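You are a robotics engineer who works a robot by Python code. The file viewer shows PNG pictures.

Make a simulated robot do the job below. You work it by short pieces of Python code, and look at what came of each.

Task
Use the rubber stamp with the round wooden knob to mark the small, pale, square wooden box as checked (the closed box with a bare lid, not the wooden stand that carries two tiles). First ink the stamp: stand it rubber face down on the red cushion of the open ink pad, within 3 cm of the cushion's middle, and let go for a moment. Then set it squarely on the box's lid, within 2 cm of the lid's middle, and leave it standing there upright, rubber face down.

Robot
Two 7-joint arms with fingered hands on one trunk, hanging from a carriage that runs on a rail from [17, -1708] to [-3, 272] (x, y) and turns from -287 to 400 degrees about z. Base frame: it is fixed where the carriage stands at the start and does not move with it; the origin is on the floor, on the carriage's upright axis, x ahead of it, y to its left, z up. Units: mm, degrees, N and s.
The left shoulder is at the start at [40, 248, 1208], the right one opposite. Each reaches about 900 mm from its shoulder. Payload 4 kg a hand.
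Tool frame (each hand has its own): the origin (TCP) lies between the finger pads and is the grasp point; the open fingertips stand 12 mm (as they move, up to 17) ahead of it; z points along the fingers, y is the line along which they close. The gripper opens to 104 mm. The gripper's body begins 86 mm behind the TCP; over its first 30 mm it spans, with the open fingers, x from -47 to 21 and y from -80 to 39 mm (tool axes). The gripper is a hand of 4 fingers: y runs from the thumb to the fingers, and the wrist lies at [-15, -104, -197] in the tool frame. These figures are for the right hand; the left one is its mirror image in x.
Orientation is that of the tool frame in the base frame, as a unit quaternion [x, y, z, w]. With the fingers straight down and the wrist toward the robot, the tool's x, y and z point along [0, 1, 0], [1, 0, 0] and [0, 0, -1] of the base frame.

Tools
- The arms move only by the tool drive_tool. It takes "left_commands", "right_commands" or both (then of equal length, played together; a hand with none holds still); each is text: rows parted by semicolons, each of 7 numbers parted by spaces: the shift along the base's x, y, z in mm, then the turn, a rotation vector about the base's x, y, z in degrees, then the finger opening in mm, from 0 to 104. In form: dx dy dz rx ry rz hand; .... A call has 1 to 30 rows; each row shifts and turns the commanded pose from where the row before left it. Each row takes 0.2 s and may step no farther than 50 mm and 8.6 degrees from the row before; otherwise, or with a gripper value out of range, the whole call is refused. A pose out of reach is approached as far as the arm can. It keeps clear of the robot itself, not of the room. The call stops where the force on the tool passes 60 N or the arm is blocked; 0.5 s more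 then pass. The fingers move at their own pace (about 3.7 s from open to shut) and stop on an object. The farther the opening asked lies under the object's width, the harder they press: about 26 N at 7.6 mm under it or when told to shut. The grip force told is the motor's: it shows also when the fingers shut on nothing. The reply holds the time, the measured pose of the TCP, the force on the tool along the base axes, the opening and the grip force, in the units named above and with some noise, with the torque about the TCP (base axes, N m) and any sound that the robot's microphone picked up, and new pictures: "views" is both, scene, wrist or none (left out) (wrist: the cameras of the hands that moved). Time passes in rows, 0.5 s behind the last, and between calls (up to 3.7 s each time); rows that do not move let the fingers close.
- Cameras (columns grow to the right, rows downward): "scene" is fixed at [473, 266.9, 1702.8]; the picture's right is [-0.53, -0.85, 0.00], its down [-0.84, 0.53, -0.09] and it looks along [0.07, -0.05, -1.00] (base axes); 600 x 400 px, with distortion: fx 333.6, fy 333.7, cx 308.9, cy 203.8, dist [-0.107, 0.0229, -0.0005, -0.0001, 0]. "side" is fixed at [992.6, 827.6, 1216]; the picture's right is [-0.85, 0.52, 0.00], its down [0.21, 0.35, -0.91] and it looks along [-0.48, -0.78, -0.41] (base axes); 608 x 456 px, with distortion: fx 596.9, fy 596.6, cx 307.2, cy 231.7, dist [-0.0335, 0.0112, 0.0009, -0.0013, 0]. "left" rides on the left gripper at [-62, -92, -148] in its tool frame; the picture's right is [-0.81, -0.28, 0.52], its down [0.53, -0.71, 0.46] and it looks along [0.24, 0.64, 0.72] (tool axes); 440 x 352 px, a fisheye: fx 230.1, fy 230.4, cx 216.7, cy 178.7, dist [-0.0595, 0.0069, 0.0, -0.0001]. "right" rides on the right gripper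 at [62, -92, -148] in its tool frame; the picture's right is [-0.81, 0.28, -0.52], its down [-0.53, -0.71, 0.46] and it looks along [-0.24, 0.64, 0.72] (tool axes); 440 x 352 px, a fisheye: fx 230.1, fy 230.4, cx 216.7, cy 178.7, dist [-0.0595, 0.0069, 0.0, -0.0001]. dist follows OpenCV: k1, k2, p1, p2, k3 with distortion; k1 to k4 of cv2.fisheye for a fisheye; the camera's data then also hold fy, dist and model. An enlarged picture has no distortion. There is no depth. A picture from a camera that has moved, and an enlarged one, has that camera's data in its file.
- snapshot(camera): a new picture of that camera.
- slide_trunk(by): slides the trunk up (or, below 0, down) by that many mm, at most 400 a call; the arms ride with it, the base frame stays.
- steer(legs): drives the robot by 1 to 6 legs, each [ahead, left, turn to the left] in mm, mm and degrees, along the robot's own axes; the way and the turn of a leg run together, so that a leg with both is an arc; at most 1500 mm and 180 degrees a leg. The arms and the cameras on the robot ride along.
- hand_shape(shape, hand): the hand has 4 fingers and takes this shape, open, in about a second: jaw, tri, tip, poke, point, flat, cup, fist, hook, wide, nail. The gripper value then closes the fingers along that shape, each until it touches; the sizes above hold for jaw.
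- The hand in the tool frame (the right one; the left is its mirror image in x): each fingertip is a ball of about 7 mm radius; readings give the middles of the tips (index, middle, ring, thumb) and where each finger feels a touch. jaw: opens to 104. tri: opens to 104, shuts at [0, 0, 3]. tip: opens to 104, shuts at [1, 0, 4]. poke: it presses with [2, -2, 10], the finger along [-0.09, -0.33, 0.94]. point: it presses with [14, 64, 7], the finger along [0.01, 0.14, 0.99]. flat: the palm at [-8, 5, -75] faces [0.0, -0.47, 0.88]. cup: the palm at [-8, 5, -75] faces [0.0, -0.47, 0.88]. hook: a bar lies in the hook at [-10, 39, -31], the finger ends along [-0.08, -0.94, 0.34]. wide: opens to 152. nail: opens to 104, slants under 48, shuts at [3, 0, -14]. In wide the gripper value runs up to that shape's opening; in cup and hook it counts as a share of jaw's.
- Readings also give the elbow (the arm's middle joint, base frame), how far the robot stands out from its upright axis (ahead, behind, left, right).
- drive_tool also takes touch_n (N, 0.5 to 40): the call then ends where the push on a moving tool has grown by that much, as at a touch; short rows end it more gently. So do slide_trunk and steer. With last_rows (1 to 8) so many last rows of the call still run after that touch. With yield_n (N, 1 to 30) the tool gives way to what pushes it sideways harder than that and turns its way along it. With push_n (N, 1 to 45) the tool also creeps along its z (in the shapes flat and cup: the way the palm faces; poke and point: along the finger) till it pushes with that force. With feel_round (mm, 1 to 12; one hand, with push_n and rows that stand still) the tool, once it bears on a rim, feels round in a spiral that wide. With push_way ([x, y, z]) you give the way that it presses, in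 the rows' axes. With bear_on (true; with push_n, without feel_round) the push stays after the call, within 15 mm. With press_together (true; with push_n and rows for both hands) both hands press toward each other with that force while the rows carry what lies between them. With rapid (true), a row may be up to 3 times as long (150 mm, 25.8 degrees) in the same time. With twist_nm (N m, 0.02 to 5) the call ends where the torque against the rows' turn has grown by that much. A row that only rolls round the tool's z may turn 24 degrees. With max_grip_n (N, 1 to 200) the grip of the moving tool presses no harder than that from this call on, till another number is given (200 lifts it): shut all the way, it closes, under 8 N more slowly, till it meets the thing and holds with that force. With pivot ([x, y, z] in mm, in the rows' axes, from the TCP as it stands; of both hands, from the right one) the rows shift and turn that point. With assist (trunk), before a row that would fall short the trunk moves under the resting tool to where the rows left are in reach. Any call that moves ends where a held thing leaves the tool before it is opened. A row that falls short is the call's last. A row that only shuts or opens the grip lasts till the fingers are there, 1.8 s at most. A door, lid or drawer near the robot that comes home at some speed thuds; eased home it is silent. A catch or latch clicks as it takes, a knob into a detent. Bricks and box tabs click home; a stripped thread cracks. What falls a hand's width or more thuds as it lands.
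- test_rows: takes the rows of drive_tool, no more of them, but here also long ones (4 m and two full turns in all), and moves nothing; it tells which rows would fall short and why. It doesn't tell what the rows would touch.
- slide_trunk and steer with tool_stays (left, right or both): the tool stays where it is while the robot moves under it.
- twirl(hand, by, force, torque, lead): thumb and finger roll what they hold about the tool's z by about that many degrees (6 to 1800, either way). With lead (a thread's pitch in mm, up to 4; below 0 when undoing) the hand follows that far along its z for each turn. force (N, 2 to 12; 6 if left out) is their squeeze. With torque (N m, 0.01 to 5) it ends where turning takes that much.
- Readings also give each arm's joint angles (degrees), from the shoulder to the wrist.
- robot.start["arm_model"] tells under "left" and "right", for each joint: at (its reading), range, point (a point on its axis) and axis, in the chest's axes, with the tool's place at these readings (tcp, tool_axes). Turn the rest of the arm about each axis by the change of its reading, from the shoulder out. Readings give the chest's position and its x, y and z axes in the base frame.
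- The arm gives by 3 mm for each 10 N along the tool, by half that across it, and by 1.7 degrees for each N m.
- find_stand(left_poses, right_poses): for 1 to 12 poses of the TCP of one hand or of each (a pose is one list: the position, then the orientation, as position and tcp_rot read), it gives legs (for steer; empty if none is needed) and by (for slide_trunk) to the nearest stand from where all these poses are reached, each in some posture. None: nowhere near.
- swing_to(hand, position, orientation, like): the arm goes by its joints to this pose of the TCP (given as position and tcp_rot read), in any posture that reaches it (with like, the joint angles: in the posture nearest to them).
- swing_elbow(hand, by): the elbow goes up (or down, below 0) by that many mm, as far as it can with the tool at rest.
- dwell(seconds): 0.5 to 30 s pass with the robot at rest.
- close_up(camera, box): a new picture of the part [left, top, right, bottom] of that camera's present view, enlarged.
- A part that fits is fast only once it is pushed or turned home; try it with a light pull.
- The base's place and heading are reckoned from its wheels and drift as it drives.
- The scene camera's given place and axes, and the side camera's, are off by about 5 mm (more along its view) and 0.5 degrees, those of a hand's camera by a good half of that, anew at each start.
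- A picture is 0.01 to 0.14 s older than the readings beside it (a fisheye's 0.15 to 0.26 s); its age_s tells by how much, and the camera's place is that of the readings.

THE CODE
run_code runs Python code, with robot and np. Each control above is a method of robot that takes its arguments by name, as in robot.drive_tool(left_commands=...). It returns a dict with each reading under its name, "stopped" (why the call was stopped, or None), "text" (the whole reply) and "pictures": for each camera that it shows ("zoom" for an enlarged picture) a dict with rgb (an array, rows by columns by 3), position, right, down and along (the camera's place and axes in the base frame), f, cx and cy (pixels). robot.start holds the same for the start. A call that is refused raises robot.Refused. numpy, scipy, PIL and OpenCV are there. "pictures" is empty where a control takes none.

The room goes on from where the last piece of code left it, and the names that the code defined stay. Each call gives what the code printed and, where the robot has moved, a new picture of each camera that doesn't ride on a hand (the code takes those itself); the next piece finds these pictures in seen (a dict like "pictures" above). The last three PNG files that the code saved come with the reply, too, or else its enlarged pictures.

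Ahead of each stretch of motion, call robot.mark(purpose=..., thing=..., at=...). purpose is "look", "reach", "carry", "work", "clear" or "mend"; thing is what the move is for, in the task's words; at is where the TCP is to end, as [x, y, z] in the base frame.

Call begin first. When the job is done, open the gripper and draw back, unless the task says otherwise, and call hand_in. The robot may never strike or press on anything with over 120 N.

Request:
begin()

```text
The code runs in /workdir/runs/start0.
time_s: 0.0
left_position: [459.1, 467.6, 979.0]
left_tcp_rot: [0.708, 0.706, 0.001, 0.0]
left_ft_force: [0.2, -0.3, 0.0]
left_torque: [0.0, -0.01, 0.03]
left_grip_width: 103.9
left_grasp_force: 0.0
left_shape: jaw
left_fingertips: [[-5.0, 58.2, 2.7], [11.4, 58.5, 3.8], [27.9, 59.9, 0.4], [0.4, -59.9, 1.8]]
left_joint angles: [-13.9, 58.8, 27.0, 119.6, 58.8, -76.9, 13.0]
left_elbow: [30.6, 533.1, 1047.6]
right_position: [529.1, -23.2, 1022.4]
right_tcp_rot: [0.707, 0.707, 0.0, 0.0]
right_ft_force: [0.0, -0.4, 0.1]
right_torque: [-0.02, -0.03, -0.01]
right_grip_width: 103.8
right_grasp_force: 0.0
right_shape: jaw
right_fingertips: [[6.2, 58.6, 3.9], [-10.8, 59.3, 4.4], [-27.9, 59.9, 0.2], [0.7, -58.8, 1.7]]
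right_joint angles: [90.6, 29.3, -88.9, 110.0, -125.6, 85.3, -98.2]
right_elbow: [338.8, -379.4, 1215.6]
trunk travel left (down, up): [-330.0, 433.0]
robot x, y, heading: [-1.0, -0.2, -0.0]
stands out: [606.0, 94.0, 608.0, 441.0]
chest position: [0.0, -0.7, 1207.6]
chest axes: [[1.0, 0.0, 0.0], [0.0, 1.0, 0.0], [0.0, 0.0, 1.0]]
at 0 s; pictures: scene, side
```

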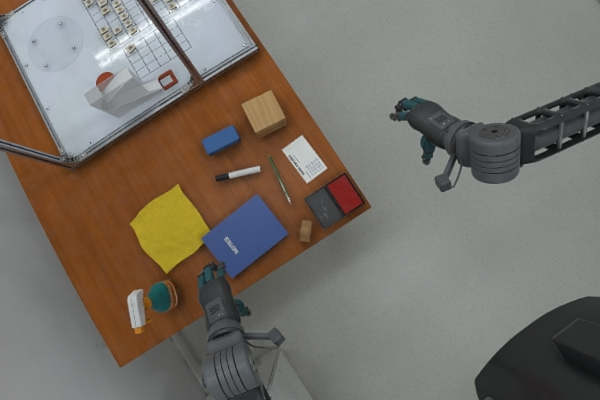

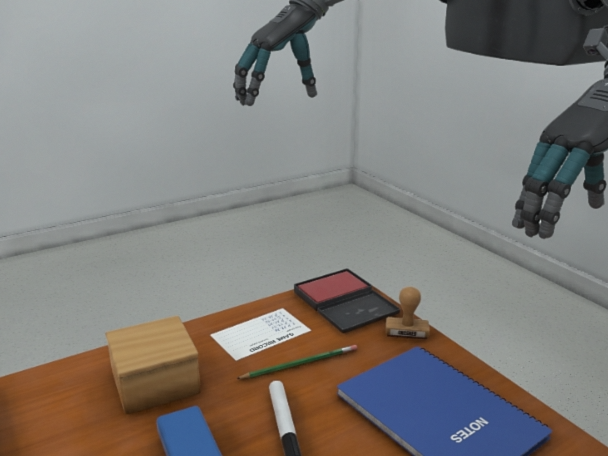

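```python
from PIL import Image
import cv2, json
print(robot.start.keys())
for k,v in robot.start['pictures'].items():
    print(k, {a:(b if a!='rgb' else b.shape) for a,b in v.items()})
print(robot.start['arm_model'])
z1=robot.close_up(camera='scene', box=[280,160,380,260])
z2=robot.close_up(camera='side', box=[360,270,460,350])
z3=robot.close_up(camera='scene', box=[220,75,310,155])
for z in (z1,z2,z3):
    print(z['text']); print({a:(b if a!='rgb' else b.shape) for a,b in z['pictures']['zoom'].items()})
```

```text
dict_keys(['stopped', 'text', 'time_s', 'left_position', 'left_tcp_rot', 'left_ft_force', 'left_torque', 'left_grip_width', 'left_grasp_force', 'left_shape', 'left_fingertips', 'left_joint angles', 'left_elbow', 'right_position', 'right_tcp_rot', 'right_ft_force', 'right_torque', 'right_grip_width', 'right_grasp_force', 'right_shape', 'right_fingertips', 'right_joint angles', 'right_elbow', 'trunk travel left (down, up)', 'robot x, y, heading', 'stands out', 'chest position', 'chest axes', 'pictures', 'arm_model'])
scene {'position': array([ 473. ,  266.9, 1702.8]), 'right': array([-0.5301, -0.848 ,  0.    ]), 'down': array([-0.8448,  0.5281, -0.0863]), 'along': array([ 0.0732, -0.0457, -0.9963]), 'f': 333.6, 'cx': 308.9, 'cy': 203.8, 'fy': 333.7, 'dist': array([-1.07e-01,  2.29e-02, -5.00e-04, -1.00e-04,  0.00e+00]), 'model': 'radial', 'age_s': 0.098, 'rgb': (400, 600, 3)}
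right {'position': array([ 437.4,   38.5, 1170.4]), 'right': array([ 0.275 , -0.8099,  0.5182]), 'down': array([-0.7131, -0.5333, -0.4552]), 'along': array([ 0.6449, -0.2443, -0.7242]), 'f': 230.1, 'cx': 216.7, 'cy': 178.7, 'fy': 230.4, 'dist': array([-0.0595,  0.0069,  0.    , -0.0001]), 'model': 'fisheye', 'age_s': 0.229, 'rgb': (352, 440, 3)}
left {'position': array([ 365. ,  405.6, 1127.4]), 'right': array([-0.2748, -0.8106, -0.5171]), 'down': array([-0.714 ,  0.5323, -0.4549]), 'along': array([ 0.644 ,  0.2442, -0.725 ]), 'f': 230.1, 'cx': 216.7, 'cy': 178.7, 'fy': 230.4, 'dist': array([-0.0595,  0.0069,  0.    , -0.0001]), 'model': 'fisheye', 'age_s': 0.172, 'rgb': (352, 440, 3)}
side {'position': array([ 992.6,  827.6, 1216. ]), 'right': array([-0.8526,  0.5226,  0.    ]), 'down': array([ 0.2143,  0.3497, -0.912 ]), 'along': array([-0.4767, -0.7776, -0.4101]), 'f': 596.9, 'cx': 307.2, 'cy': 231.7, 'fy': 596.6, 'dist': array([-0.0335,  0.0112,  0.0009, -0.0013,  0.    ]), 'model': 'radial', 'age_s': 0.084, 'rgb': (456, 608, 3)}
{'left': {'at': [-13.88, 58.83, 26.96, 119.6, 58.78, -76.87, 12.97], 'range': [[-66.0, 170.0], [-23.0, 147.0], [-147.0, 147.0], [2.0, 144.0], [-164.0, 164.0], [-115.0, 115.0], [-172.0, 172.0]], 'point': [[40.0, 176.5, 0.0], [40.0, 248.3, 0.0], [27.9, 331.6, -48.9], [29.2, 533.1, -158.0], [141.0, 535.0, -125.1], [354.9, 482.7, -32.0], [388.0, 482.7, -75.9]], 'axis': [[0.0, -1.0, 0.0], [0.9708, 0.0, -0.2399], [0.1242, -0.8557, 0.5024], [0.2572, -0.4613, -0.8492], [-0.8946, 0.2186, -0.3897], [-0.1792, -0.9745, -0.1353], [-0.6019, -0.0002, 0.7986]], 'slides': [False, False, False, False, False, False, False], 'tcp': [459.3, 467.8, -229.2], 'tool_axes': [[0.0, 1.0, 0.0002], [1.0, 0.0, 0.0001], [0.0001, 0.0002, -1.0]]}, 'right': {'at': [90.61, 29.33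, -88.88, 110.01, -125.57, 85.31, -98.16], 'range': [[-66.0, 170.0], [-23.0, 147.0], [-147.0, 147.0], [2.0, 144.0], [-164.0, 164.0], [-115.0, 115.0], [-172.0, 172.0]], 'point': [[40.0, -176.5, 0.0], [40.0, -248.3, 0.0], [124.8, -296.0, 0.9], [337.9, -380.4, 3.8], [386.4, -274.4, 6.6], [425.1, -38.6, 11.4], [458.2, -38.6, -32.5]], 'axis': [[0.0, -1.0, 0.0], [0.0107, 0.0, -0.9999], [0.8717, -0.4899, 0.0093], [-0.0203, -0.017, 0.9996], [0.1617, 0.9866, 0.0201], [-0.7908, 0.1417, -0.5955], [0.6016, 0.0005, -0.7988]], 'slides': [False, False, False, False, False, False, False], 'tcp': [529.5, -23.5, -185.9], 'tool_axes': [[-0.0005, 1.0, 0.0002], [1.0, 0.0005, -0.0002], [-0.0002, 0.0002, -1.0]]}}
3.93 times; it has an f, cx and cy of its own
{'position': array([ 473. ,  266.9, 1702.8]), 'right': array([-0.5301, -0.848 ,  0.    ]), 'down': array([-0.8448,  0.5281, -0.0863]), 'along': array([ 0.0732, -0.0457, -0.9963]), 'f': 1310.4, 'cx': 216.1, 'cy': 173.0, 'age_s': 0.098, 'rgb': (396, 600, 3)}
5.65 times; it has an f, cx and cy of its own
{'position': array([ 992.6,  827.6, 1216. ]), 'right': array([-0.8526,  0.5226,  0.    ]), 'down': array([ 0.2143,  0.3497, -0.912 ]), 'along': array([-0.4767, -0.7776, -0.4101]), 'f': 3374.3, 'cx': -279.2, 'cy': -216.9, 'age_s': 0.084, 'rgb': (454, 608, 3)}
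4.78 times; it has an f, cx and cy of its own
{'position': array([ 473. ,  266.9, 1702.8]), 'right': array([-0.5301, -0.848 ,  0.    ]), 'down': array([-0.8448,  0.5281, -0.0863]), 'along': array([ 0.0732, -0.0457, -0.9963]), 'f': 1593.7, 'cx': 514.6, 'cy': 629.2, 'age_s': 0.098, 'rgb': (396, 600, 3)}
at 0 s; pictures: 002_zoom.png, 003_zoom.png, 004_zoom.png
```

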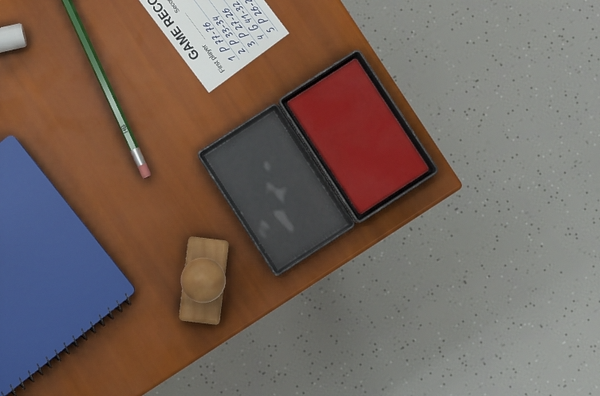

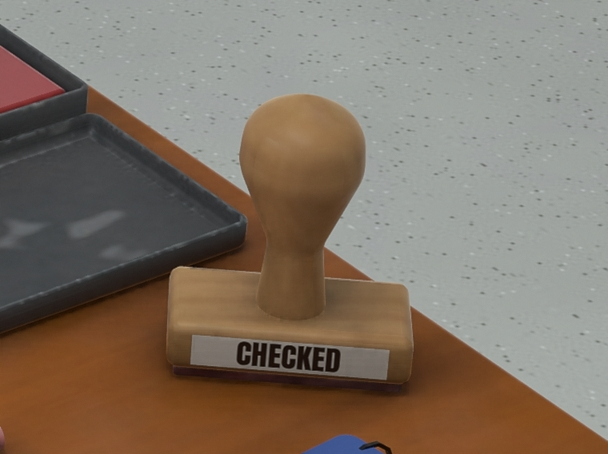

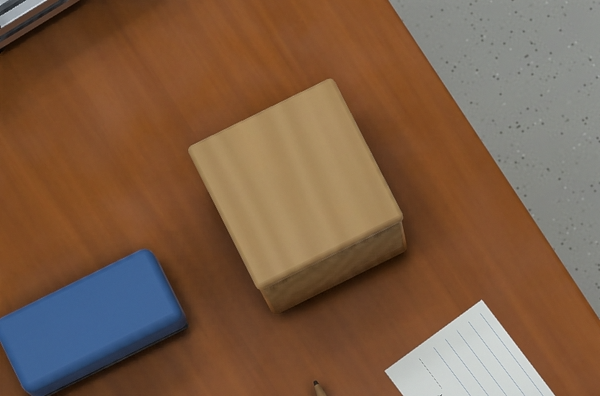

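```python
z4=robot.close_up(camera='side', box=[90,305,220,420])
z5=robot.close_up(camera='side', box=[285,255,410,345])
z6=robot.close_up(camera='scene', box=[0,0,270,180])
for z in (z4,z5):
    print(z['text']); print({a:(b if a!='rgb' else b.shape) for a,b in z['pictures']['zoom'].items()})
```

```text
3.92 times; it has an f, cx and cy of its own
{'position': array([ 992.6,  827.6, 1216. ]), 'right': array([-0.8526,  0.5226,  0.    ]), 'down': array([ 0.2143,  0.3497, -0.912 ]), 'along': array([-0.4767, -0.7776, -0.4101]), 'f': 2338.5, 'cx': 902.4, 'cy': -287.5, 'age_s': 0.084, 'rgb': (454, 608, 3)}
4.85 times; it has an f, cx and cy of its own
{'position': array([ 992.6,  827.6, 1216. ]), 'right': array([-0.8526,  0.5226,  0.    ]), 'down': array([ 0.2143,  0.3497, -0.912 ]), 'along': array([-0.4767, -0.7776, -0.4101]), 'f': 2897.8, 'cx': 107.6, 'cy': -105.2, 'age_s': 0.084, 'rgb': (454, 608, 3)}
at 0 s; pictures: 005_zoom.png, 006_zoom.png, 007_zoom.png
```

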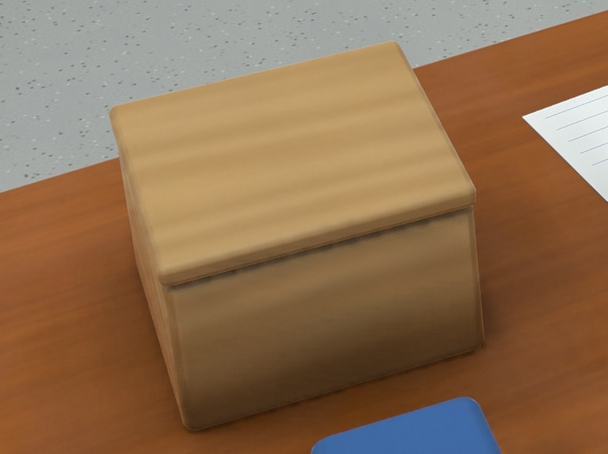

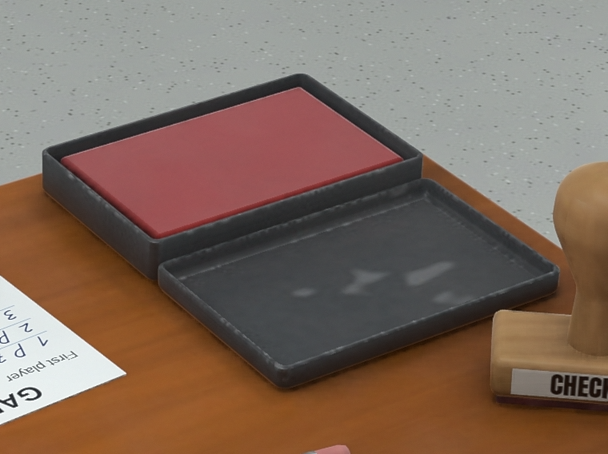

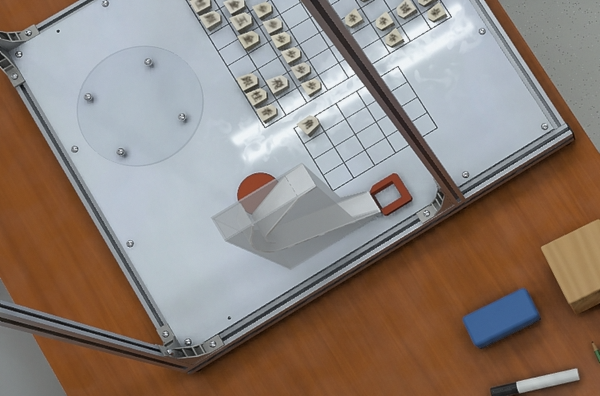

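```python
def ray(p,u,v):
    if 'dist' in p and p.get('model') is not None:
        K=np.array([[p['f'],0,p['cx']],[0,p.get('fy',p['f']),p['cy']],[0,0,1]])
        pt=np.array([[[u,v]]],float)
        if p['model']=='fisheye': x,y=cv2.fisheye.undistortPoints(pt,K,np.array(p['dist']))[0,0]
        else: x,y=cv2.undistortPoints(pt,K,np.array(p['dist']))[0,0]
    else:
        x=(u-p['cx'])/p['f']; y=(v-p['cy'])/p['f']
    d=x*p['right']+y*p['down']+p['along']
    return np.array(p['position'],float), d/np.linalg.norm(d)
def tri(*rs):
    A=np.zeros((3,3));b=np.zeros(3)
    for o,d in rs:
        M=np.eye(3)-np.outer(d,d);A+=M;b+=M@o
    X=np.linalg.solve(A,b)
    return X,[round(float(np.linalg.norm(np.cross(X-o,d))),1) for o,d in rs]
def onz(r,z):
    o,d=r; return o+d*(z-o[2])/d[2]
def proj(p,X):
    X=np.atleast_2d(X)-p['position']
    c=np.stack([X@p['right'],X@p['down'],X@p['along']],1)
    if p.get('model'):
        K=np.array([[p['f'],0,p['cx']],[0,p.get('fy',p['f']),p['cy']],[0,0,1]])
        if p['model']=='fisheye': return cv2.fisheye.projectPoints(c[None],np.zeros(3),np.zeros(3),K,np.array(p['dist']))[0][0]
        return cv2.projectPoints(c,np.zeros(3),np.zeros(3),K,np.array(p['dist']))[0][:,0]
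    return np.stack([c[:,0]/c[:,2]*p['f']+p['cx'],c[:,1]/c[:,2]*p['f']+p['cy']],1)
np.set_printoptions(precision=1,suppress=True)
Z1,Z2,Z3,Z4,Z5=[z['pictures']['zoom'] for z in (z1,z2,z3,z4,z5)]
print('box')
bx=[]
for a,b in [((333,77),(109,108)),((403,216),(396,41)),((258,286),(476,192)),((188,149),(162,274))]:
    X,e=tri(ray(Z3,*a),ray(Z4,*b));print(X,e);bx.append(X)
print(np.mean(bx,0))
print('box bottom', tri(ray(Z3,275,313),ray(Z4,484,347)))
print('cushion')
pd=[]
for a,b in [((356,58),(61,158)),((431,170),(300,87)),((360,214),(404,159)),((287,102),(156,235))]:
    X,e=tri(ray(Z1,*a),ray(Z5,*b));print(X,e);pd.append(X)
print(np.mean(pd,0))
print('pad rim')
for a,b in [((358,50),(42,150)),((437,172),(301,73)),((358,222),(423,155)),((279,101),(156,243)),((199,152),(285,370)),((277,276),(559,268))]:
    X,e=tri(ray(Z1,*a),ray(Z5,*b));print(X,e)
print('paper corner',tri(ray(Z1,209,92),ray(Z5,126,374)))
print('knob',tri(ray(Z1,202.5,279),ray(Z2,303,152)))
print('stamp base')
for a,b in [((188,236),(168,320)),((229,240),(172,266)),((220,325),(408,283)),((178,321),(413,338))]:
    X,e=tri(ray(Z1,*a),ray(Z2,*b));print(X,e)
for k in ('left','right'):
    Image.fromarray(robot.start['pictures'][k]['rgb']).resize((880,704),Image.LANCZOS).save(k+'.png')
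```

```text
box
[877.5 141.7 784.4] [0.7, 0.7]
[782.9 151.1 784. ] [0.9, 0.9]
[792.3 245.9 783.2] [1.0, 1.0]
[886.1 237.6 784. ] [0.1, 0.1]
[834.7 194.1 783.9]
box bottom (array([793.3, 244.2, 722.3]), [0.7, 0.7])
cushion
[560.4  89.2 734.4] [1.8, 1.8]
[460.3  86.8 732.4] [1.6, 1.6]
[460.8 149.1 733.3] [1.4, 1.4]
[560.3 150.3 735.3] [1.0, 1.0]
[510.5 118.8 733.9]
pad rim
[564.8  84.8 736.6] [1.4, 1.4]
[457.2  84.  735.8] [1.0, 1.0]
[456.6 153.9 735.9] [1.4, 1.4]
[563.8 155.2 736. ] [1.3, 1.3]
[563.3 225.9 727.9] [1.9, 1.9]
[455.1 225.  728.2] [0.7, 0.7]
paper corner (array([599.2, 194.5, 721.1]), [1.1, 1.1])
knob (array([481.6, 273.1, 781.3]), [1.3, 1.3])
stamp base
[514.9 265.3 738.1] [0.7, 0.7]
[495.8 241.8 735.4] [1.6, 1.6]
[447.  280.1 734.5] [0.9, 0.9]
[466.3 304.1 737.7] [0.2, 0.2]
at 0 s; pictures: left.png, right.png
```

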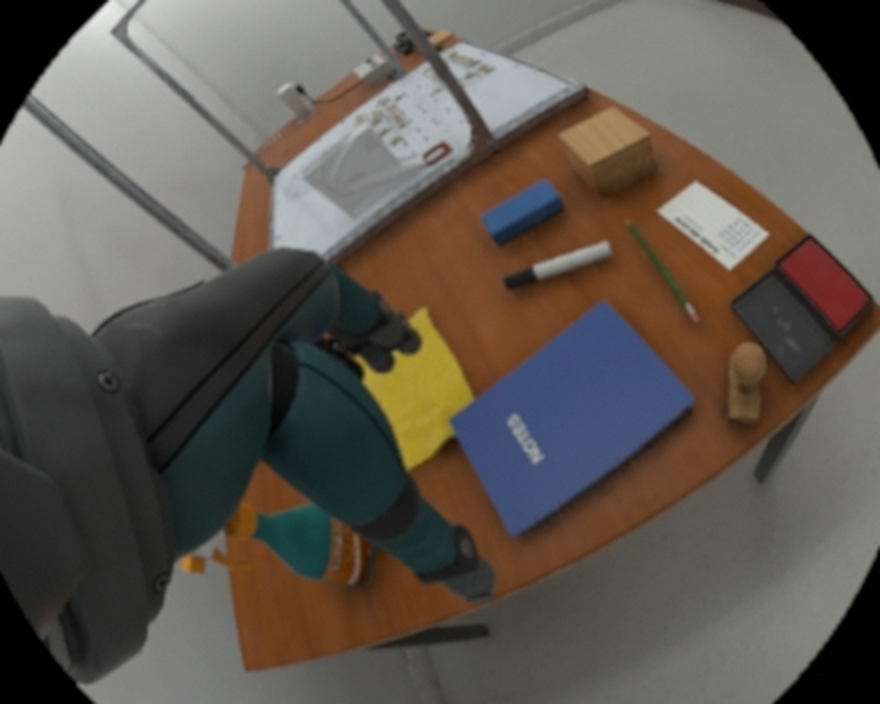

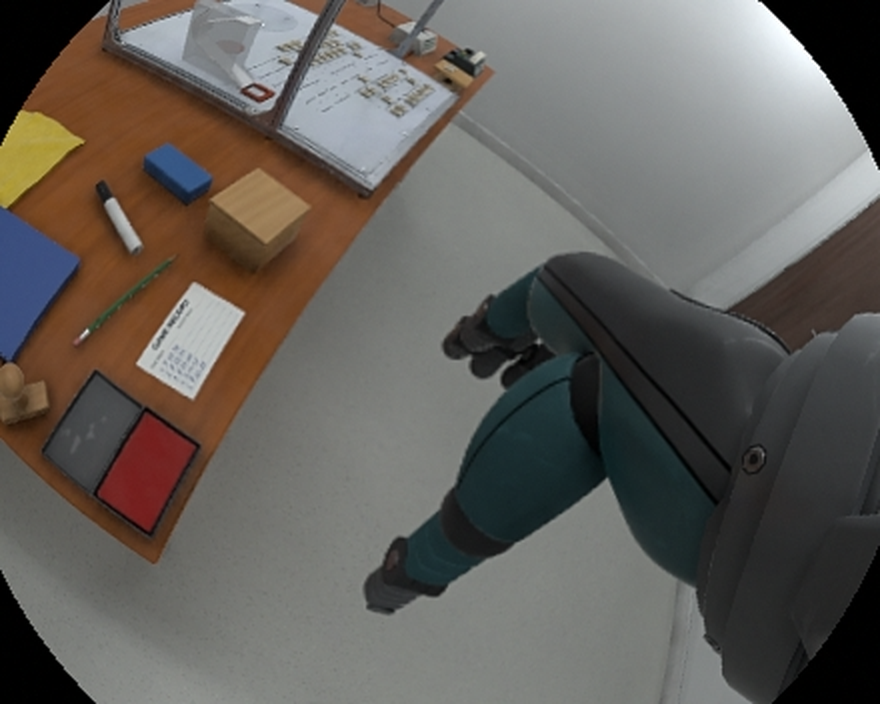

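```python
from scipy.spatial.transform import Rotation as R
R0=R.from_matrix(np.array([[0,1,0],[1,0,0],[0,0,-1]]).T)
def Q(yaw,tilt=0): return (R.from_euler('z',yaw,degrees=True)*R.from_euler('y',-tilt,degrees=True)*R0)
poses=[[482,273,778,*Q(-38).as_quat()],[510,119,791,*Q(-3).as_quat()],[835,194,841,*Q(-5.7).as_quat()],[835,194,910,*Q(-5.7).as_quat()]]
poses=[[float(x) for x in p] for p in poses]
print(robot.find_stand(left_poses=poses))
l1=robot.close_up(camera='left', box=[345,110,440,220])
l2=robot.close_up(camera='right', box=[0,170,110,280])
l3=robot.close_up(camera='right', box=[90,75,170,145])
for z in (l1,l2,l3):
    print(z['text']); print({a:(b if a!='rgb' else b.shape) for a,b in z['pictures']['zoom'].items()})
```

```text
{'stopped': None, 'text': 'legs: [[0.0, 0.0, -60.0]]\nby: 0.0', 'legs': [[0.0, 0.0, -60.0]], 'by': 0.0, 'pictures': {}}
1.66 times; it has an f, cx and cy of its own
{'position': array([ 365. ,  405.6, 1127.4]), 'right': array([-0.3, -0.8, -0.5]), 'down': array([-0.7,  0.5, -0.5]), 'along': array([ 0.6,  0.2, -0.7]), 'f': 382.3, 'cx': -244.6, 'cy': 264.9, 'age_s': 0.172, 'rgb': (440, 440, 3)}
1.46 times; it has an f, cx and cy of its own
{'position': array([ 437.4,   38.5, 1170.4]), 'right': array([ 0.3, -0.8,  0.5]), 'down': array([-0.7, -0.5, -0.5]), 'along': array([ 0.6, -0.2, -0.7]), 'f': 335.0, 'cx': 610.0, 'cy': 87.6, 'age_s': 0.229, 'rgb': (440, 440, 3)}
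3.91 times; it has an f, cx and cy of its own
{'position': array([ 437.4,   38.5, 1170.4]), 'right': array([ 0.3, -0.8,  0.5]), 'down': array([-0.7, -0.5, -0.5]), 'along': array([ 0.6, -0.2, -0.7]), 'f': 898.6, 'cx': 626.6, 'cy': 543.4, 'age_s': 0.229, 'rgb': (440, 440, 3)}
at 0 s; pictures: scene, side, 009_zoom.png, 010_zoom.png, 011_zoom.png
```

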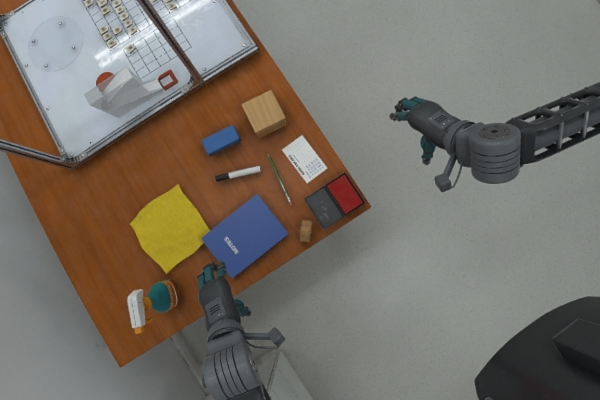

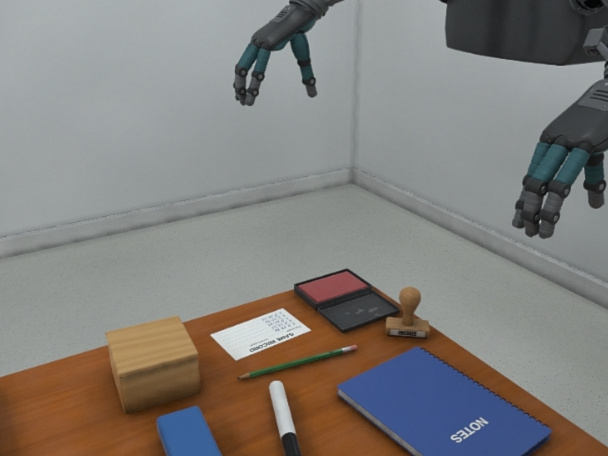

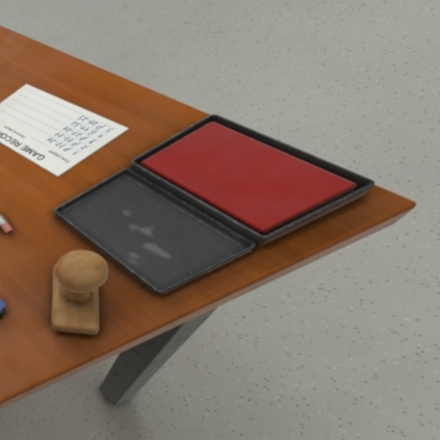

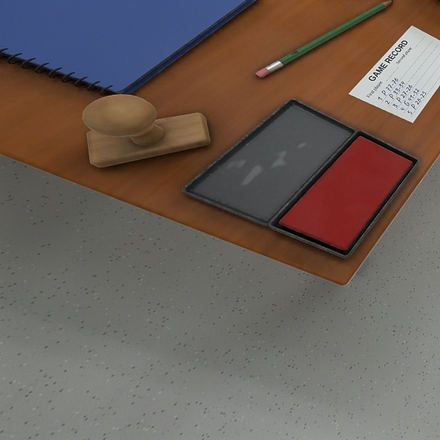

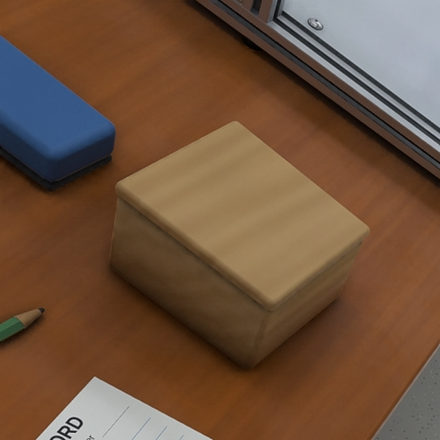

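```python
from scipy.optimize import least_squares
L1,R2,R3=[z['pictures']['zoom'] for z in (l1,l2,l3)]
PL=robot.start['pictures']['left']
obs={
'knob':[('scene',Z1,202.5,279),('side',Z2,303,153),('left',L1,81.5,270.5),('right',R2,120,116)],
'c0':[('scene',Z1,356,58),('side',Z5,61,158),('left',L1,212,121),('right',R2,414,162)],
'c1':[('scene',Z1,431,170),('side',Z5,300,87),('left',L1,358,184),('right',R2,347,250)],
'c2':[('scene',Z1,360,214),('side',Z5,404,159),('left',L1,262,231),('right',R2,278,221)],
'c3':[('scene',Z1,287,102),('side',Z5,156,235),('left',L1,138,162),('right',R2,360,136)],
'paper':[('scene',Z1,209,92),('side',Z5,126,374),('left',L1,57,176),('right',R2,349,97)],
'lid0':[('scene',Z1,199,152),('side',Z5,285,370),('left',L1,54,211),('right',R2,292,99)],
'lid1':[('scene',Z1,277,276),('side',Z5,559,268),('left',L1,163,293),('right',R2,183,189)],
'b0':[('scene',Z3,333,77),('side',Z4,109,108),('right',R3,371,229)],
'b1':[('scene',Z3,403,216),('side',Z4,396,41),('right',R3,271,304)],
'b2':[('scene',Z3,258,286),('side',Z4,476,192),('right',R3,114,186)],
'b3':[('scene',Z3,188,149),('side',Z4,162,274),('right',R3,236,120)],
}
cams=['scene','side','left','right']; sig={'scene':(5,.5),'side':(5,.5),'left':(2.8,.28),'right':(2.8,.28)}
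names=list(obs)
rays={n:[(c,ray(p,u,v)) for c,p,u,v in obs[n]] for n in names}
X0=np.array([tri(*[r for c,r in rays[n]])[0] for n in names])
def res(x):
    C=x[:24].reshape(4,6);P=x[24:].reshape(-1,3);out=[]
    for i,c in enumerate(cams): out+=list(C[i,:3]/sig[c][0])+list(C[i,3:]/sig[c][1])
    for j,n in enumerate(names):
        for c,(o,d) in rays[n]:
            i=cams.index(c); d2=R.from_rotvec(C[i,3:],degrees=True).apply(d)
            out+=list(np.cross(P[j]-o-C[i,:3],d2)/0.6)
    return np.array(out)
s=least_squares(res,np.r_[np.zeros(24),X0.ravel()])
CC=s.x[:24].reshape(4,6);PP=dict(zip(names,s.x[24:].reshape(-1,3)))
np.set_printoptions(precision=2)
print(CC); 
for n in names: print(n,PP[n])
print(np.sqrt(np.diag(np.linalg.inv(s.jac.T@s.jac)))[24:27], s.cost)
am=robot.start['arm_model']['left']
def fk(q):
    T=np.eye(4);pts=[]
    for i in range(7):
        p=np.array(am['point'][i]);a=np.array(am['axis'][i]);a=a/np.linalg.norm(a)
        pts.append((T@np.r_[p,1])[:3])
        M=R.from_rotvec(a*(q[i]-am['at'][i]),degrees=True).as_matrix()
        A=np.eye(4);A[:3,:3]=M;A[:3,3]=p-M@p;T=T@A
    return (T@np.r_[am['tcp'],1])[:3],T[:3,:3]@np.array(am['tool_axes']).T,pts
rg=np.array(am['range'])
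def ik(pos,rot,head,dz,q0):
    H=R.from_euler('z',-head,degrees=True)
    p=H.apply(np.array(pos)-[0,0,1207.6+dz]);M=(H*rot).as_matrix()
    def f(q):
        a,b,_=fk(q);return np.r_[a-p,3*R.from_matrix(b@M.T).as_rotvec(degrees=True),0.02*(q-q0)]
    s=least_squares(f,q0,bounds=(rg[:,0]+2,rg[:,1]-2));return s.x,np.linalg.norm(s.fun[:6])
np.set_printoptions(precision=1)
for head,dz in [(-20,0),(-25,0),(-30,0),(-20,-100),(-38,0)]:
    q=np.array(am['at']);print(head,dz)
    for p in [poses[0],poses[1],poses[3],poses[2]]:
        q,e=ik(p[:3],R.from_quat(p[3:]),head,dz,q);print('  ',q,round(e,1))
```

```text
[[-4.4  -0.42 -0.76 -0.01 -0.26 -0.11]
 [ 1.81  0.33  2.38  0.3   0.26  0.35]
 [ 0.37 -2.   -0.72 -0.34 -0.04 -0.49]
 [ 0.44  2.02  0.21  0.21  0.24  0.43]]
knob [481.91 271.44 781.61]
c0 [561.4   86.6  732.19]
c1 [462.    85.48 732.18]
c2 [462.18 148.21 733.94]
c3 [561.01 148.47 733.4 ]
paper [599.46 191.93 718.26]
lid0 [563.96 224.81 727.36]
lid1 [456.15 223.84 728.9 ]
b0 [880.08 139.35 780.68]
b1 [784.65 149.15 781.03]
b2 [793.66 244.16 780.34]
b3 [888.65 235.41 781.  ]
[2.19 2.19 3.35] 37.00842972260081
-20 0
   [-39.9  42.7  23.2 120.2  56.9 -51.4 -16.4] 0.0
   [-13.1  11.8  -1.5 125.   -3.5 -77.1  24.4] 0.0
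   [ 47.1  21.4   2.9  59.2  12.5 -71.4   0.5] 0.0
   [ 44.4  20.2   2.9  52.7  12.5 -62.2  -0.2] 0.0
-25 0
   [-46.5  35.9  31.3 122.1  58.1 -51.8 -19.9] 0.0
   [-17.9   7.1   6.  128.3  -4.1 -76.1  20.9] 0.0
   [ 41.1  24.5  10.3  66.2  12.1 -74.5  -0.5] 0.0
   [ 37.8  23.1  10.5  60.4  12.1 -65.4  -1.2] 0.0
-30 0
   [-51.5  28.8  37.9 123.6  60.  -51.9 -23.7] 0.0
   [-21.8   1.5  13.3 131.3  -4.1 -74.7  16.9] 0.0
   [ 35.2  27.   18.   72.1  12.2 -77.   -1.7] 0.0
   [ 31.7  25.3  18.5  66.6  12.1 -68.   -2.4] 0.0
-20 -100
   [-37.2  40.9  35.6 130.2  61.5 -68.1 -13.4] 0.0
   [ -4.1  20.4  -2.6 134.6   4.  -95.1  29.1] 0.0
   [ 55.1  24.7  -1.3  62.5  15.4 -81.8   2.5] 0.0
   [ 49.1  23.9  -0.7  60.9  15.5 -74.6   2.6] 0.0
-38 0
   [-57.1  17.4  46.6 124.7  64.2 -52.1 -30.5] 0.0
   [-25.7  -8.6  25.3 135.5  -2.4 -72.2   9.8] 0.0
   [ 25.9  30.2  30.9  79.5  13.1 -80.2  -3.7] 0.0
   [ 22.4  27.6  31.6  74.4  13.  -71.1  -4.7] 0.0
at 0 s; pictures: none, as the robot has not moved
```

```python
def rows_txt(rows): return '; '.join(' '.join(f'{v:.2f}' for v in r) for r in rows)
def seg_rows(p0,r0,wps):
    out=[]
    for p,r,g in wps:
        out.append([*(np.array(p)-p0),*(r*r0.inv()).as_rotvec(degrees=True),g]);p0=np.array(p);r0=r
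    return out
st=robot.start
for head in (-20,-24):
    H=R.from_euler('z',-head,degrees=True)
    w=[((482,272,860),-38),((482,272,778),-38),((482,272,820),-38),((511,117,830),-3),((511,117,791),-3),((520,120,850),-3),((760,175,885),-5.7),((837,192,880),-5.7),((837,192,835),-5.7),((820,192,930),-5.7)]
    wps=[(H.apply(p),H*Q(y),60) for p,y in w]
    print(head,robot.test_rows(left_commands=rows_txt(seg_rows(np.array(st['left_position']),R.from_quat(st['left_tcp_rot']),wps)))['text'])
```

```text
-20 every row is in reach
left fingertips at the last pose, as now bent (base frame): [[763.0, 470.0, 927.0], [759.0, 487.0, 926.0], [756.0, 503.0, 930.0], [648.0, 446.0, 928.0]]
-24 every row is in reach
left fingertips at the last pose, as now bent (base frame): [[728.0, 522.0, 927.0], [724.0, 538.0, 926.0], [719.0, 555.0, 930.0], [615.0, 490.0, 928.0]]
at 0 s; pictures: scene, side
```

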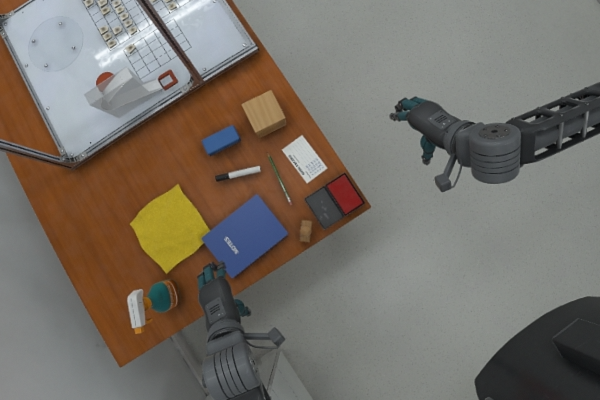

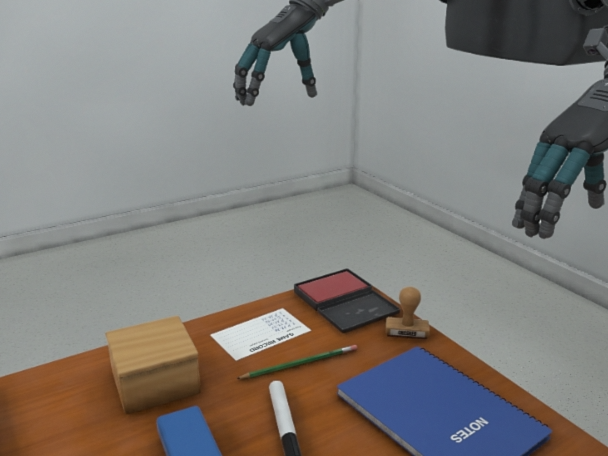

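```python
robot.mark(purpose='reach',thing='rubber stamp',at=[482,272,778])
r=robot.steer(legs=[[0,0,-20]])
print(r['text'])
r=robot.hand_shape(shape='tri',hand='left')
print(r['text'])
```

```text
time_s: 1.6
left_position: [588.9, 289.0, 979.5]
left_tcp_rot: [0.816, 0.578, 0.0, 0.0]
left_ft_force: [-0.2, -0.3, -0.1]
left_torque: [-0.03, -0.01, -0.01]
left_grip_width: 103.7
left_grasp_force: 0.1
left_shape: jaw
left_fingertips: [[-5.0, 58.2, 2.7], [11.4, 58.5, 3.8], [27.9, 59.9, 0.4], [0.4, -59.9, 1.8]]
left_joint angles: [-13.9, 58.9, 26.9, 119.6, 58.8, -76.9, 13.0]
left_elbow: [205.7, 493.9, 1049.9]
right_position: [490.5, -197.9, 1021.7]
right_tcp_rot: [0.816, 0.578, 0.001, 0.0]
right_ft_force: [-0.6, -0.4, 0.6]
right_torque: [-0.03, 0.01, 0.01]
right_grip_width: 103.8
right_grasp_force: 0.0
right_shape: jaw
right_fingertips: [[6.2, 58.6, 3.9], [-10.8, 59.3, 4.4], [-27.9, 59.9, 0.2], [0.7, -58.8, 1.7]]
right_joint angles: [90.6, 29.3, -88.9, 110.0, -125.6, 85.3, -98.2]
right_elbow: [190.9, -471.0, 1212.3]
trunk travel left (down, up): [-330.0, 433.0]
robot x, y, heading: [-2.7, 0.0, -19.5]
stands out: [605.0, 94.0, 608.0, 441.0]
chest position: [0.0, -0.3, 1207.6]
chest axes: [[0.9428, -0.3334, -0.0001], [0.3334, 0.9428, 0.0003], [0.0, -0.0003, 1.0]]
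time_s: 2.5
left_position: [589.2, 288.0, 978.7]
left_tcp_rot: [0.816, 0.578, -0.001, 0.0]
left_ft_force: [0.0, -0.1, 0.0]
left_torque: [0.01, 0.0, -0.02]
left_grip_width: 101.9
left_grasp_force: 0.1
left_shape: tri
left_fingertips: [[-7.9, 58.8, 2.5], [9.0, 58.9, 4.0], [24.3, -7.4, -52.5], [0.4, -59.9, 1.8]]
left_joint angles: [-13.9, 58.8, 27.0, 119.6, 58.8, -76.9, 13.0]
left_elbow: [206.3, 493.8, 1049.3]
right_position: [491.5, -199.2, 1023.4]
right_tcp_rot: [0.817, 0.577, 0.001, 0.0]
right_ft_force: [-0.1, 0.3, 0.2]
right_torque: [0.0, 0.0, 0.0]
right_grip_width: 103.8
right_grasp_force: 0.0
right_shape: jaw
right_fingertips: [[6.2, 58.6, 3.9], [-10.8, 59.3, 4.4], [-27.9, 59.9, 0.2], [0.7, -58.8, 1.7]]
right_joint angles: [90.6, 29.3, -88.9, 110.0, -125.6, 85.3, -98.2]
right_elbow: [190.9, -471.0, 1212.3]
trunk travel left (down, up): [-330.0, 433.0]
robot x, y, heading: [-2.7, 0.0, -19.5]
stands out: [606.0, 94.0, 607.0, 441.0]
chest position: [0.0, -0.7, 1207.6]
chest axes: [[0.9427, -0.3338, 0.0], [0.3338, 0.9427, 0.0], [0.0, 0.0, 1.0]]
at 2 s; pictures: scene, side
```

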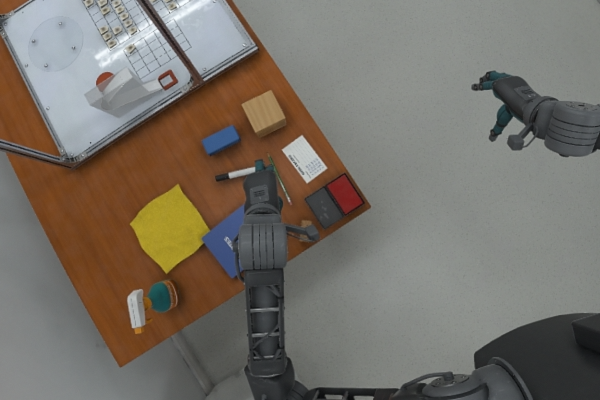

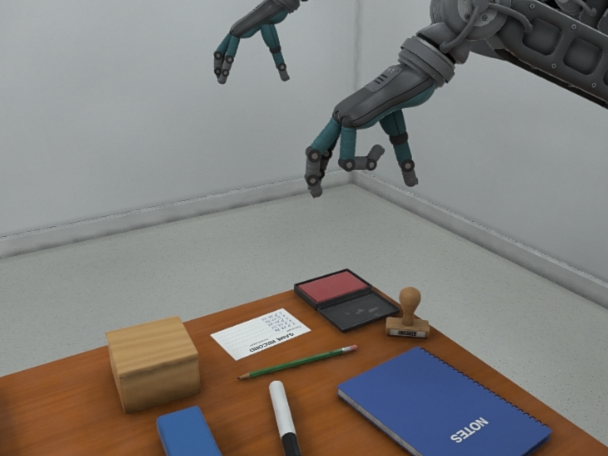

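```python
def zoom_at(cam,X,half,p=None):
    if p is None: p=robot.snapshot(camera=cam)['pictures'][cam]
    u,v=proj(p,np.array(X,float))[0];h,w=p['rgb'].shape[:2]
    box=[int(max(0,u-half)),int(max(0,v-half)),int(min(w,u+half)),int(min(h,v+half))]
    return robot.close_up(camera=cam,box=box)['pictures']['zoom']
def save(p,name,pts=None):
    im=np.ascontiguousarray(p['rgb']).copy()
    if pts is not None:
        for u,v in proj(p,np.array(pts,float)):
            cv2.drawMarker(im,(int(round(u)),int(round(v))),(0,255,0),cv2.MARKER_CROSS,9,1)
    Image.fromarray(im).save(name)
def smooth(t): return t*t*(3-2*t)
def bez(ctrl,t):
    c=[np.array(x,float) for x in ctrl]
    while len(c)>1: c=[a*(1-t)+b*t for a,b in zip(c,c[1:])]
    return c[0]
def show(r):
    print({k:v for k,v in r.items() if k.startswith('left') or k in('stopped','time_s') or 'sound' in k})
K0=PP['knob']
LA=zoom_at('left',K0,35); save(LA,'a.png',[K0])
cp=np.array(r['left_position']);cr=R.from_quat(r['left_tcp_rot'])
goal=np.array([482,271.5,822.]);n=10
wps=[]
for i in range(1,n+1):
    t=smooth(i/n)
    wps.append((bez([cp,goal+[10,2,85],goal],t),Q(-19.4+(-38.4+19.4)*t),102+(62-102)*min(1,i/8)))
rows=seg_rows(cp,cr,wps)
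r=robot.drive_tool(left_commands=rows_txt(rows),views='wrist');show(r)
cp,cr=wps[-1][0],wps[-1][1]
LB=zoom_at('left',K0,50); save(LB,'b.png',[K0])
def tips(r): return np.array(r['left_position'])+R.from_quat(r['left_tcp_rot']).apply(np.array(r['left_fingertips']))
SB=zoom_at('side',K0+[0,0,15],55); save(SB,'c.png',[K0,*tips(r)])
```

```text
{'stopped': None, 'time_s': 4.9, 'left_position': [481.0, 273.2, 822.1], 'left_tcp_rot': [0.9, 0.436, 0.001, -0.002], 'left_ft_force': [0.5, 0.4, 0.2], 'left_torque': [0.0, -0.01, -0.02], 'left_grip_width': 61.4, 'left_grasp_force': 0.0, 'left_shape': 'tri', 'left_fingertips': [[-8.8, 38.2, 4.5], [9.4, 37.3, 3.6], [25.0, -7.3, -54.4], [0.1, -38.9, 3.3]], 'left_joint angles': [-36.9, 39.6, 28.1, 125.0, 57.4, -61.1, -16.9], 'left_elbow': [75.6, 464.9, 1001.9], "left joints allow a turn about the tool's z of": [190.0, -140.0]}
at 5 s; pictures: scene, side, a.png, b.png, c.png
```

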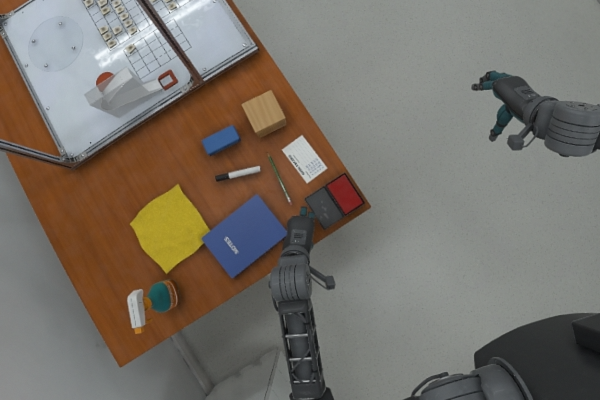

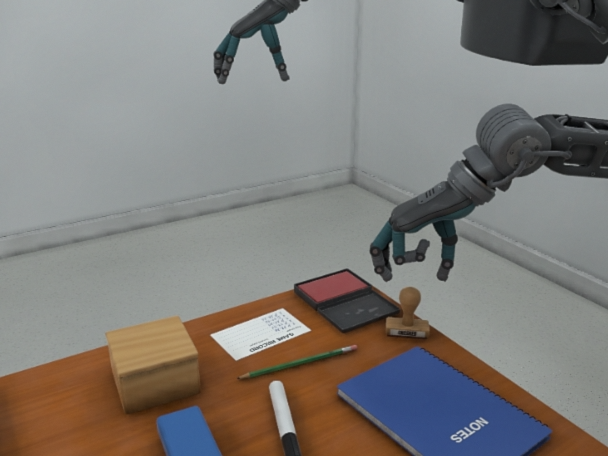

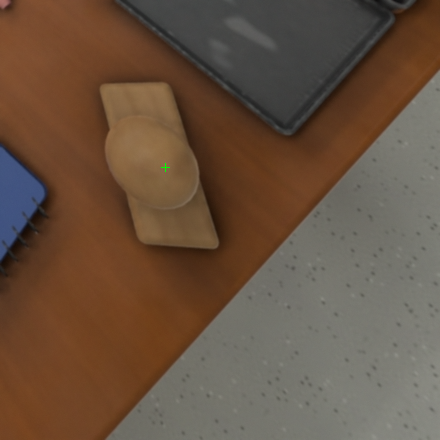

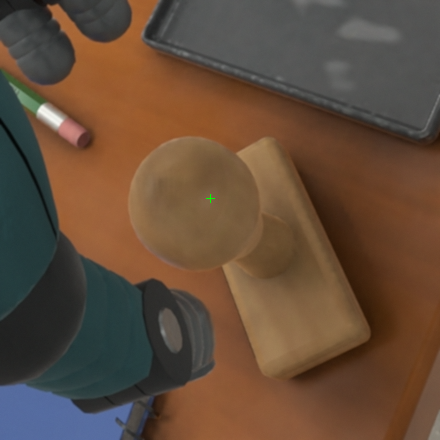

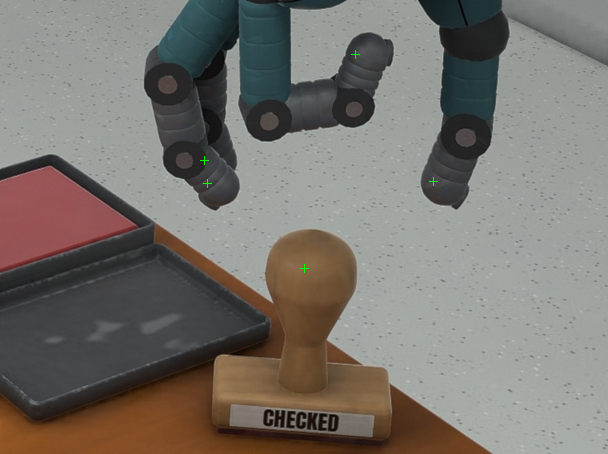

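```python
LC=zoom_at('left',K0+[0,0,22],65); save(LC,'b.png',[K0,*tips(r)])
print(proj(LC,tips(r)),proj(LC,K0))
print(tri(ray(LB,195,203),ray(SB,299.5,269)))
print(tri(ray(LB,195,203),ray(LA,153,162)))
# left camera corrected by the start's adjustment
Rs=R.from_quat(robot.start['left_tcp_rot'])
dpos_t=Rs.inv().apply(CC[2,:3]); drot_t=Rs.inv().apply(CC[2,3:])
def lray(p,u,v,rot):
    o,d=ray(p,u,v); return o+rot.apply(dpos_t), R.from_rotvec(rot.apply(drot_t),degrees=True).apply(d)
print(tri(lray(LB,195,203,Q(-38.4)),lray(LA,153,162,Q(-19.4)),ray(SB,299.5,269)))
print(onz(lray(LB,195,203,Q(-38.4)),781),onz(lray(LA,153,162,Q(-19.4)),781))
print(onz(lray(LB,432,140,Q(-38.4)),728),onz(lray(LA,289,134,Q(-19.4)),728),PP['lid1'])
print(onz(lray(LB,141,38,Q(-38.4)),728),PP['lid0'])
```

```text
[[176.8  71.8]
 [128.7 103.4]
 [-38.1 189.3]
 [232.7 328.1]] [[247.8 219.8]]
(array([484.8, 273.4, 782.8]), [0.7, 0.7])
(array([485.5, 273.7, 780.8]), [0.3, 0.3])
(array([483.7, 270. , 780.9]), [0.5, 1.3, 0.9])
[483.2 270.3 781. ] [484.8 269.3 781. ]
[456.5 224.  728. ] [459.7 221.8 728. ] [456.1 223.8 728.9]
[564.7 224.4 728. ] [564.  224.8 727.4]
at 5 s; pictures: b.png
```

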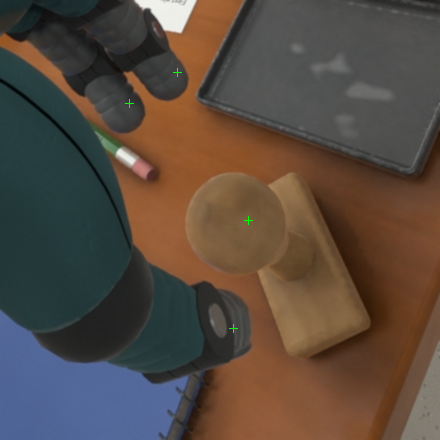

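```python
robot.mark(purpose='reach',thing='rubber stamp',at=[483,271,781.5])
def line_rows(d,n,g0,g1=None,rz=0):
    g1=g0 if g1 is None else g1
    ts=[smooth(i/n) for i in range(n+1)]
    return [[*(np.array(d,float)*(ts[i+1]-ts[i])),0,0,rz*(ts[i+1]-ts[i]),g0+(g1-g0)*(i+1)/n] for i in range(n)]
rows=line_rows([1.7,-1.8,-40.7],5,62,50)+[[0,0,0,0,0,0,0]]+[[0,0,0,0,0,0,0]]*2
r=robot.drive_tool(left_commands=rows_txt(rows),views='wrist',max_grip_n=10);print(r['text'])
LD=zoom_at('left',K0+[0,0,-10],65); save(LD,'b.png')
SD=zoom_at('side',K0+[0,0,0],55); save(SD,'c.png')
```

```text
time_s: 8.6
left_position: [483.8, 270.4, 782.0]
left_tcp_rot: [0.9, 0.436, 0.001, -0.002]
left_ft_force: [0.4, -0.4, -0.2]
left_mean force: [0.05, -0.08, -0.13]
left_torque: [-0.03, 0.01, -0.01]
left_grip_width: 23.3
left_grasp_force: 10.3
left_shape: tri
left_fingertips: [[-7.9, 17.7, 3.6], [8.5, 19.3, 4.2], [24.7, -5.9, -65.1], [0.4, -19.9, 3.7]]
left_touch: [[-6.8, 14.4, 2.3], [6.8, 13.9, 1.9], -, [-0.2, -15.4, 0.8]]
left_joint angles: [-35.6, 38.3, 22.9, 120.4, 54.9, -56.3, -19.2]
left_elbow: [77.0, 461.0, 995.1]
right_position: [491.5, -199.2, 1023.4]
right_tcp_rot: [0.817, 0.577, 0.001, 0.0]
right_ft_force: [0.3, 0.4, -0.1]
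right_mean force: [0.29, 0.05, -0.33]
right_torque: [-0.01, -0.01, -0.03]
right_grip_width: 103.8
right_grasp_force: 0.1
right_shape: jaw
right_fingertips: [[6.2, 58.6, 3.9], [-10.8, 59.3, 4.4], [-27.9, 59.9, 0.2], [0.7, -58.8, 1.7]]
right_joint angles: [90.6, 29.3, -88.9, 110.0, -125.6, 85.3, -98.2]
right_elbow: [190.9, -471.0, 1212.3]
left joints allow a turn about the tool's z of: [190.0, -140.0]
trunk travel left (down, up): [-330.0, 433.0]
robot x, y, heading: [-2.7, 0.0, -19.5]
stands out: [606.0, 141.0, 537.0, 441.0]
chest position: [0.0, -0.7, 1207.6]
chest axes: [[0.9426, -0.3338, 0.0], [0.3338, 0.9426, 0.0], [0.0, 0.0, 1.0]]
at 9 s; pictures: scene, side, b.png, c.png
```

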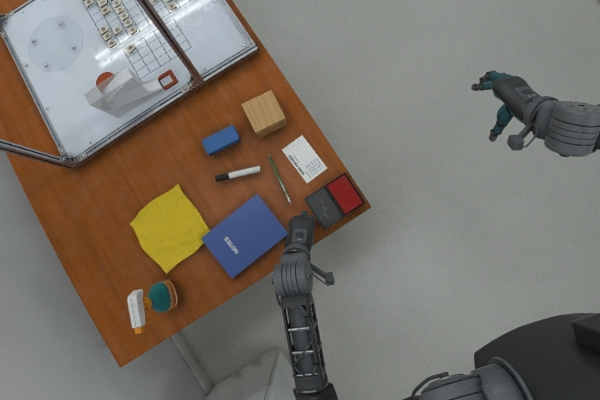

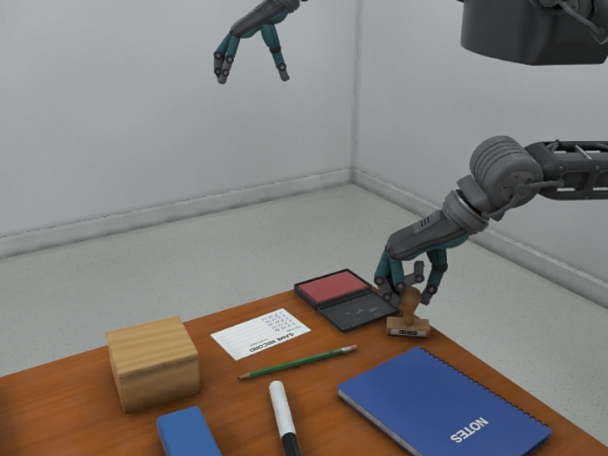

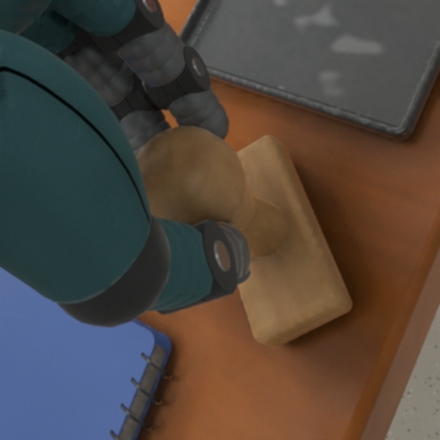

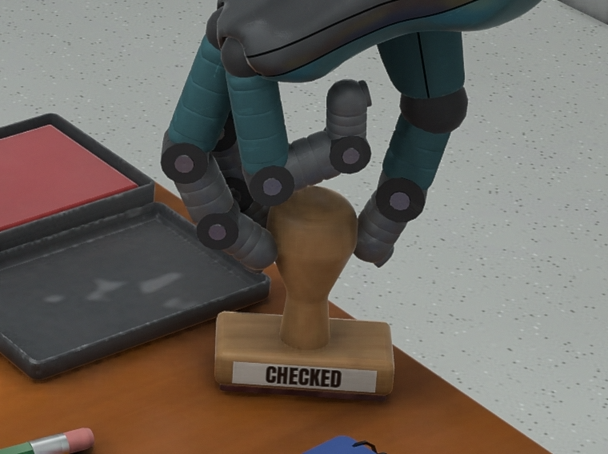

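```python
robot.mark(purpose='carry',thing='rubber stamp to the red cushion of the ink pad',at=[512,117,795])
cp=np.array([483.5,270.6,781.8]);cr=Q(-38.4)
goal=np.array([512,117,805.]);n=13;wps=[]
for i in range(1,n+1):
    t=smooth(i/n)
    ty=smooth(np.clip((i-2)/(n-3),0,1))
    wps.append((bez([cp,cp+[0,0,70],goal+[0,0,50],goal],t),Q(-38.4+(-1+38.4)*ty),0))
print(np.array([w[0] for w in wps]))
r=robot.drive_tool(left_commands=rows_txt(seg_rows(cp,cr,wps)),views='wrist');show(r)
cp,cr=wps[-1][0],wps[-1][1]
LE=zoom_at('left',goal+[0,0,-25],85); save(LE,'b.png')
SE=zoom_at('side',goal+[0,0,-35],55); save(SE,'c.png')
```

```text
[[483.5 270.5 785.3]
 [483.8 268.8 794.4]
 [484.9 262.9 806.6]
 [487.2 250.6 819.2]
 [490.8 231.5 829.8]
 [495.3 207.  836.7]
 [500.2 180.6 838.9]
 [504.7 156.1 836.6]
 [508.3 137.  830.6]
 [510.6 124.7 822.3]
 [511.7 118.8 813.9]
 [512.  117.1 807.5]
 [512.  117.  805. ]]
{'stopped': None, 'time_s': 11.5, 'left_position': [513.1, 114.4, 804.6], 'left_tcp_rot': [0.714, 0.7, 0.001, -0.001], 'left_ft_force': [0.9, 0.2, -0.7], 'left_torque': [0.03, -0.01, 0.0], 'left_grip_width': 23.3, 'left_grasp_force': 9.3, 'left_shape': 'tri', 'left_fingertips': [[-7.9, 17.7, 3.6], [8.8, 18.3, 4.8], [25.4, -4.7, -66.4], [0.4, -19.9, 3.7]], 'left_touch': [[-5.9, 13.2, 2.4], [7.0, 14.3, 2.3], None, [-0.3, -15.6, 1.0]], 'left_joint angles': [-9.9, 21.7, -7.6, 125.5, -0.9, -80.6, 35.5], 'left_elbow': [138.0, 338.2, 903.3], "left joints allow a turn about the tool's z of": [240.0, -80.0]}
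at 12 s; pictures: scene, side, b.png, c.png
```

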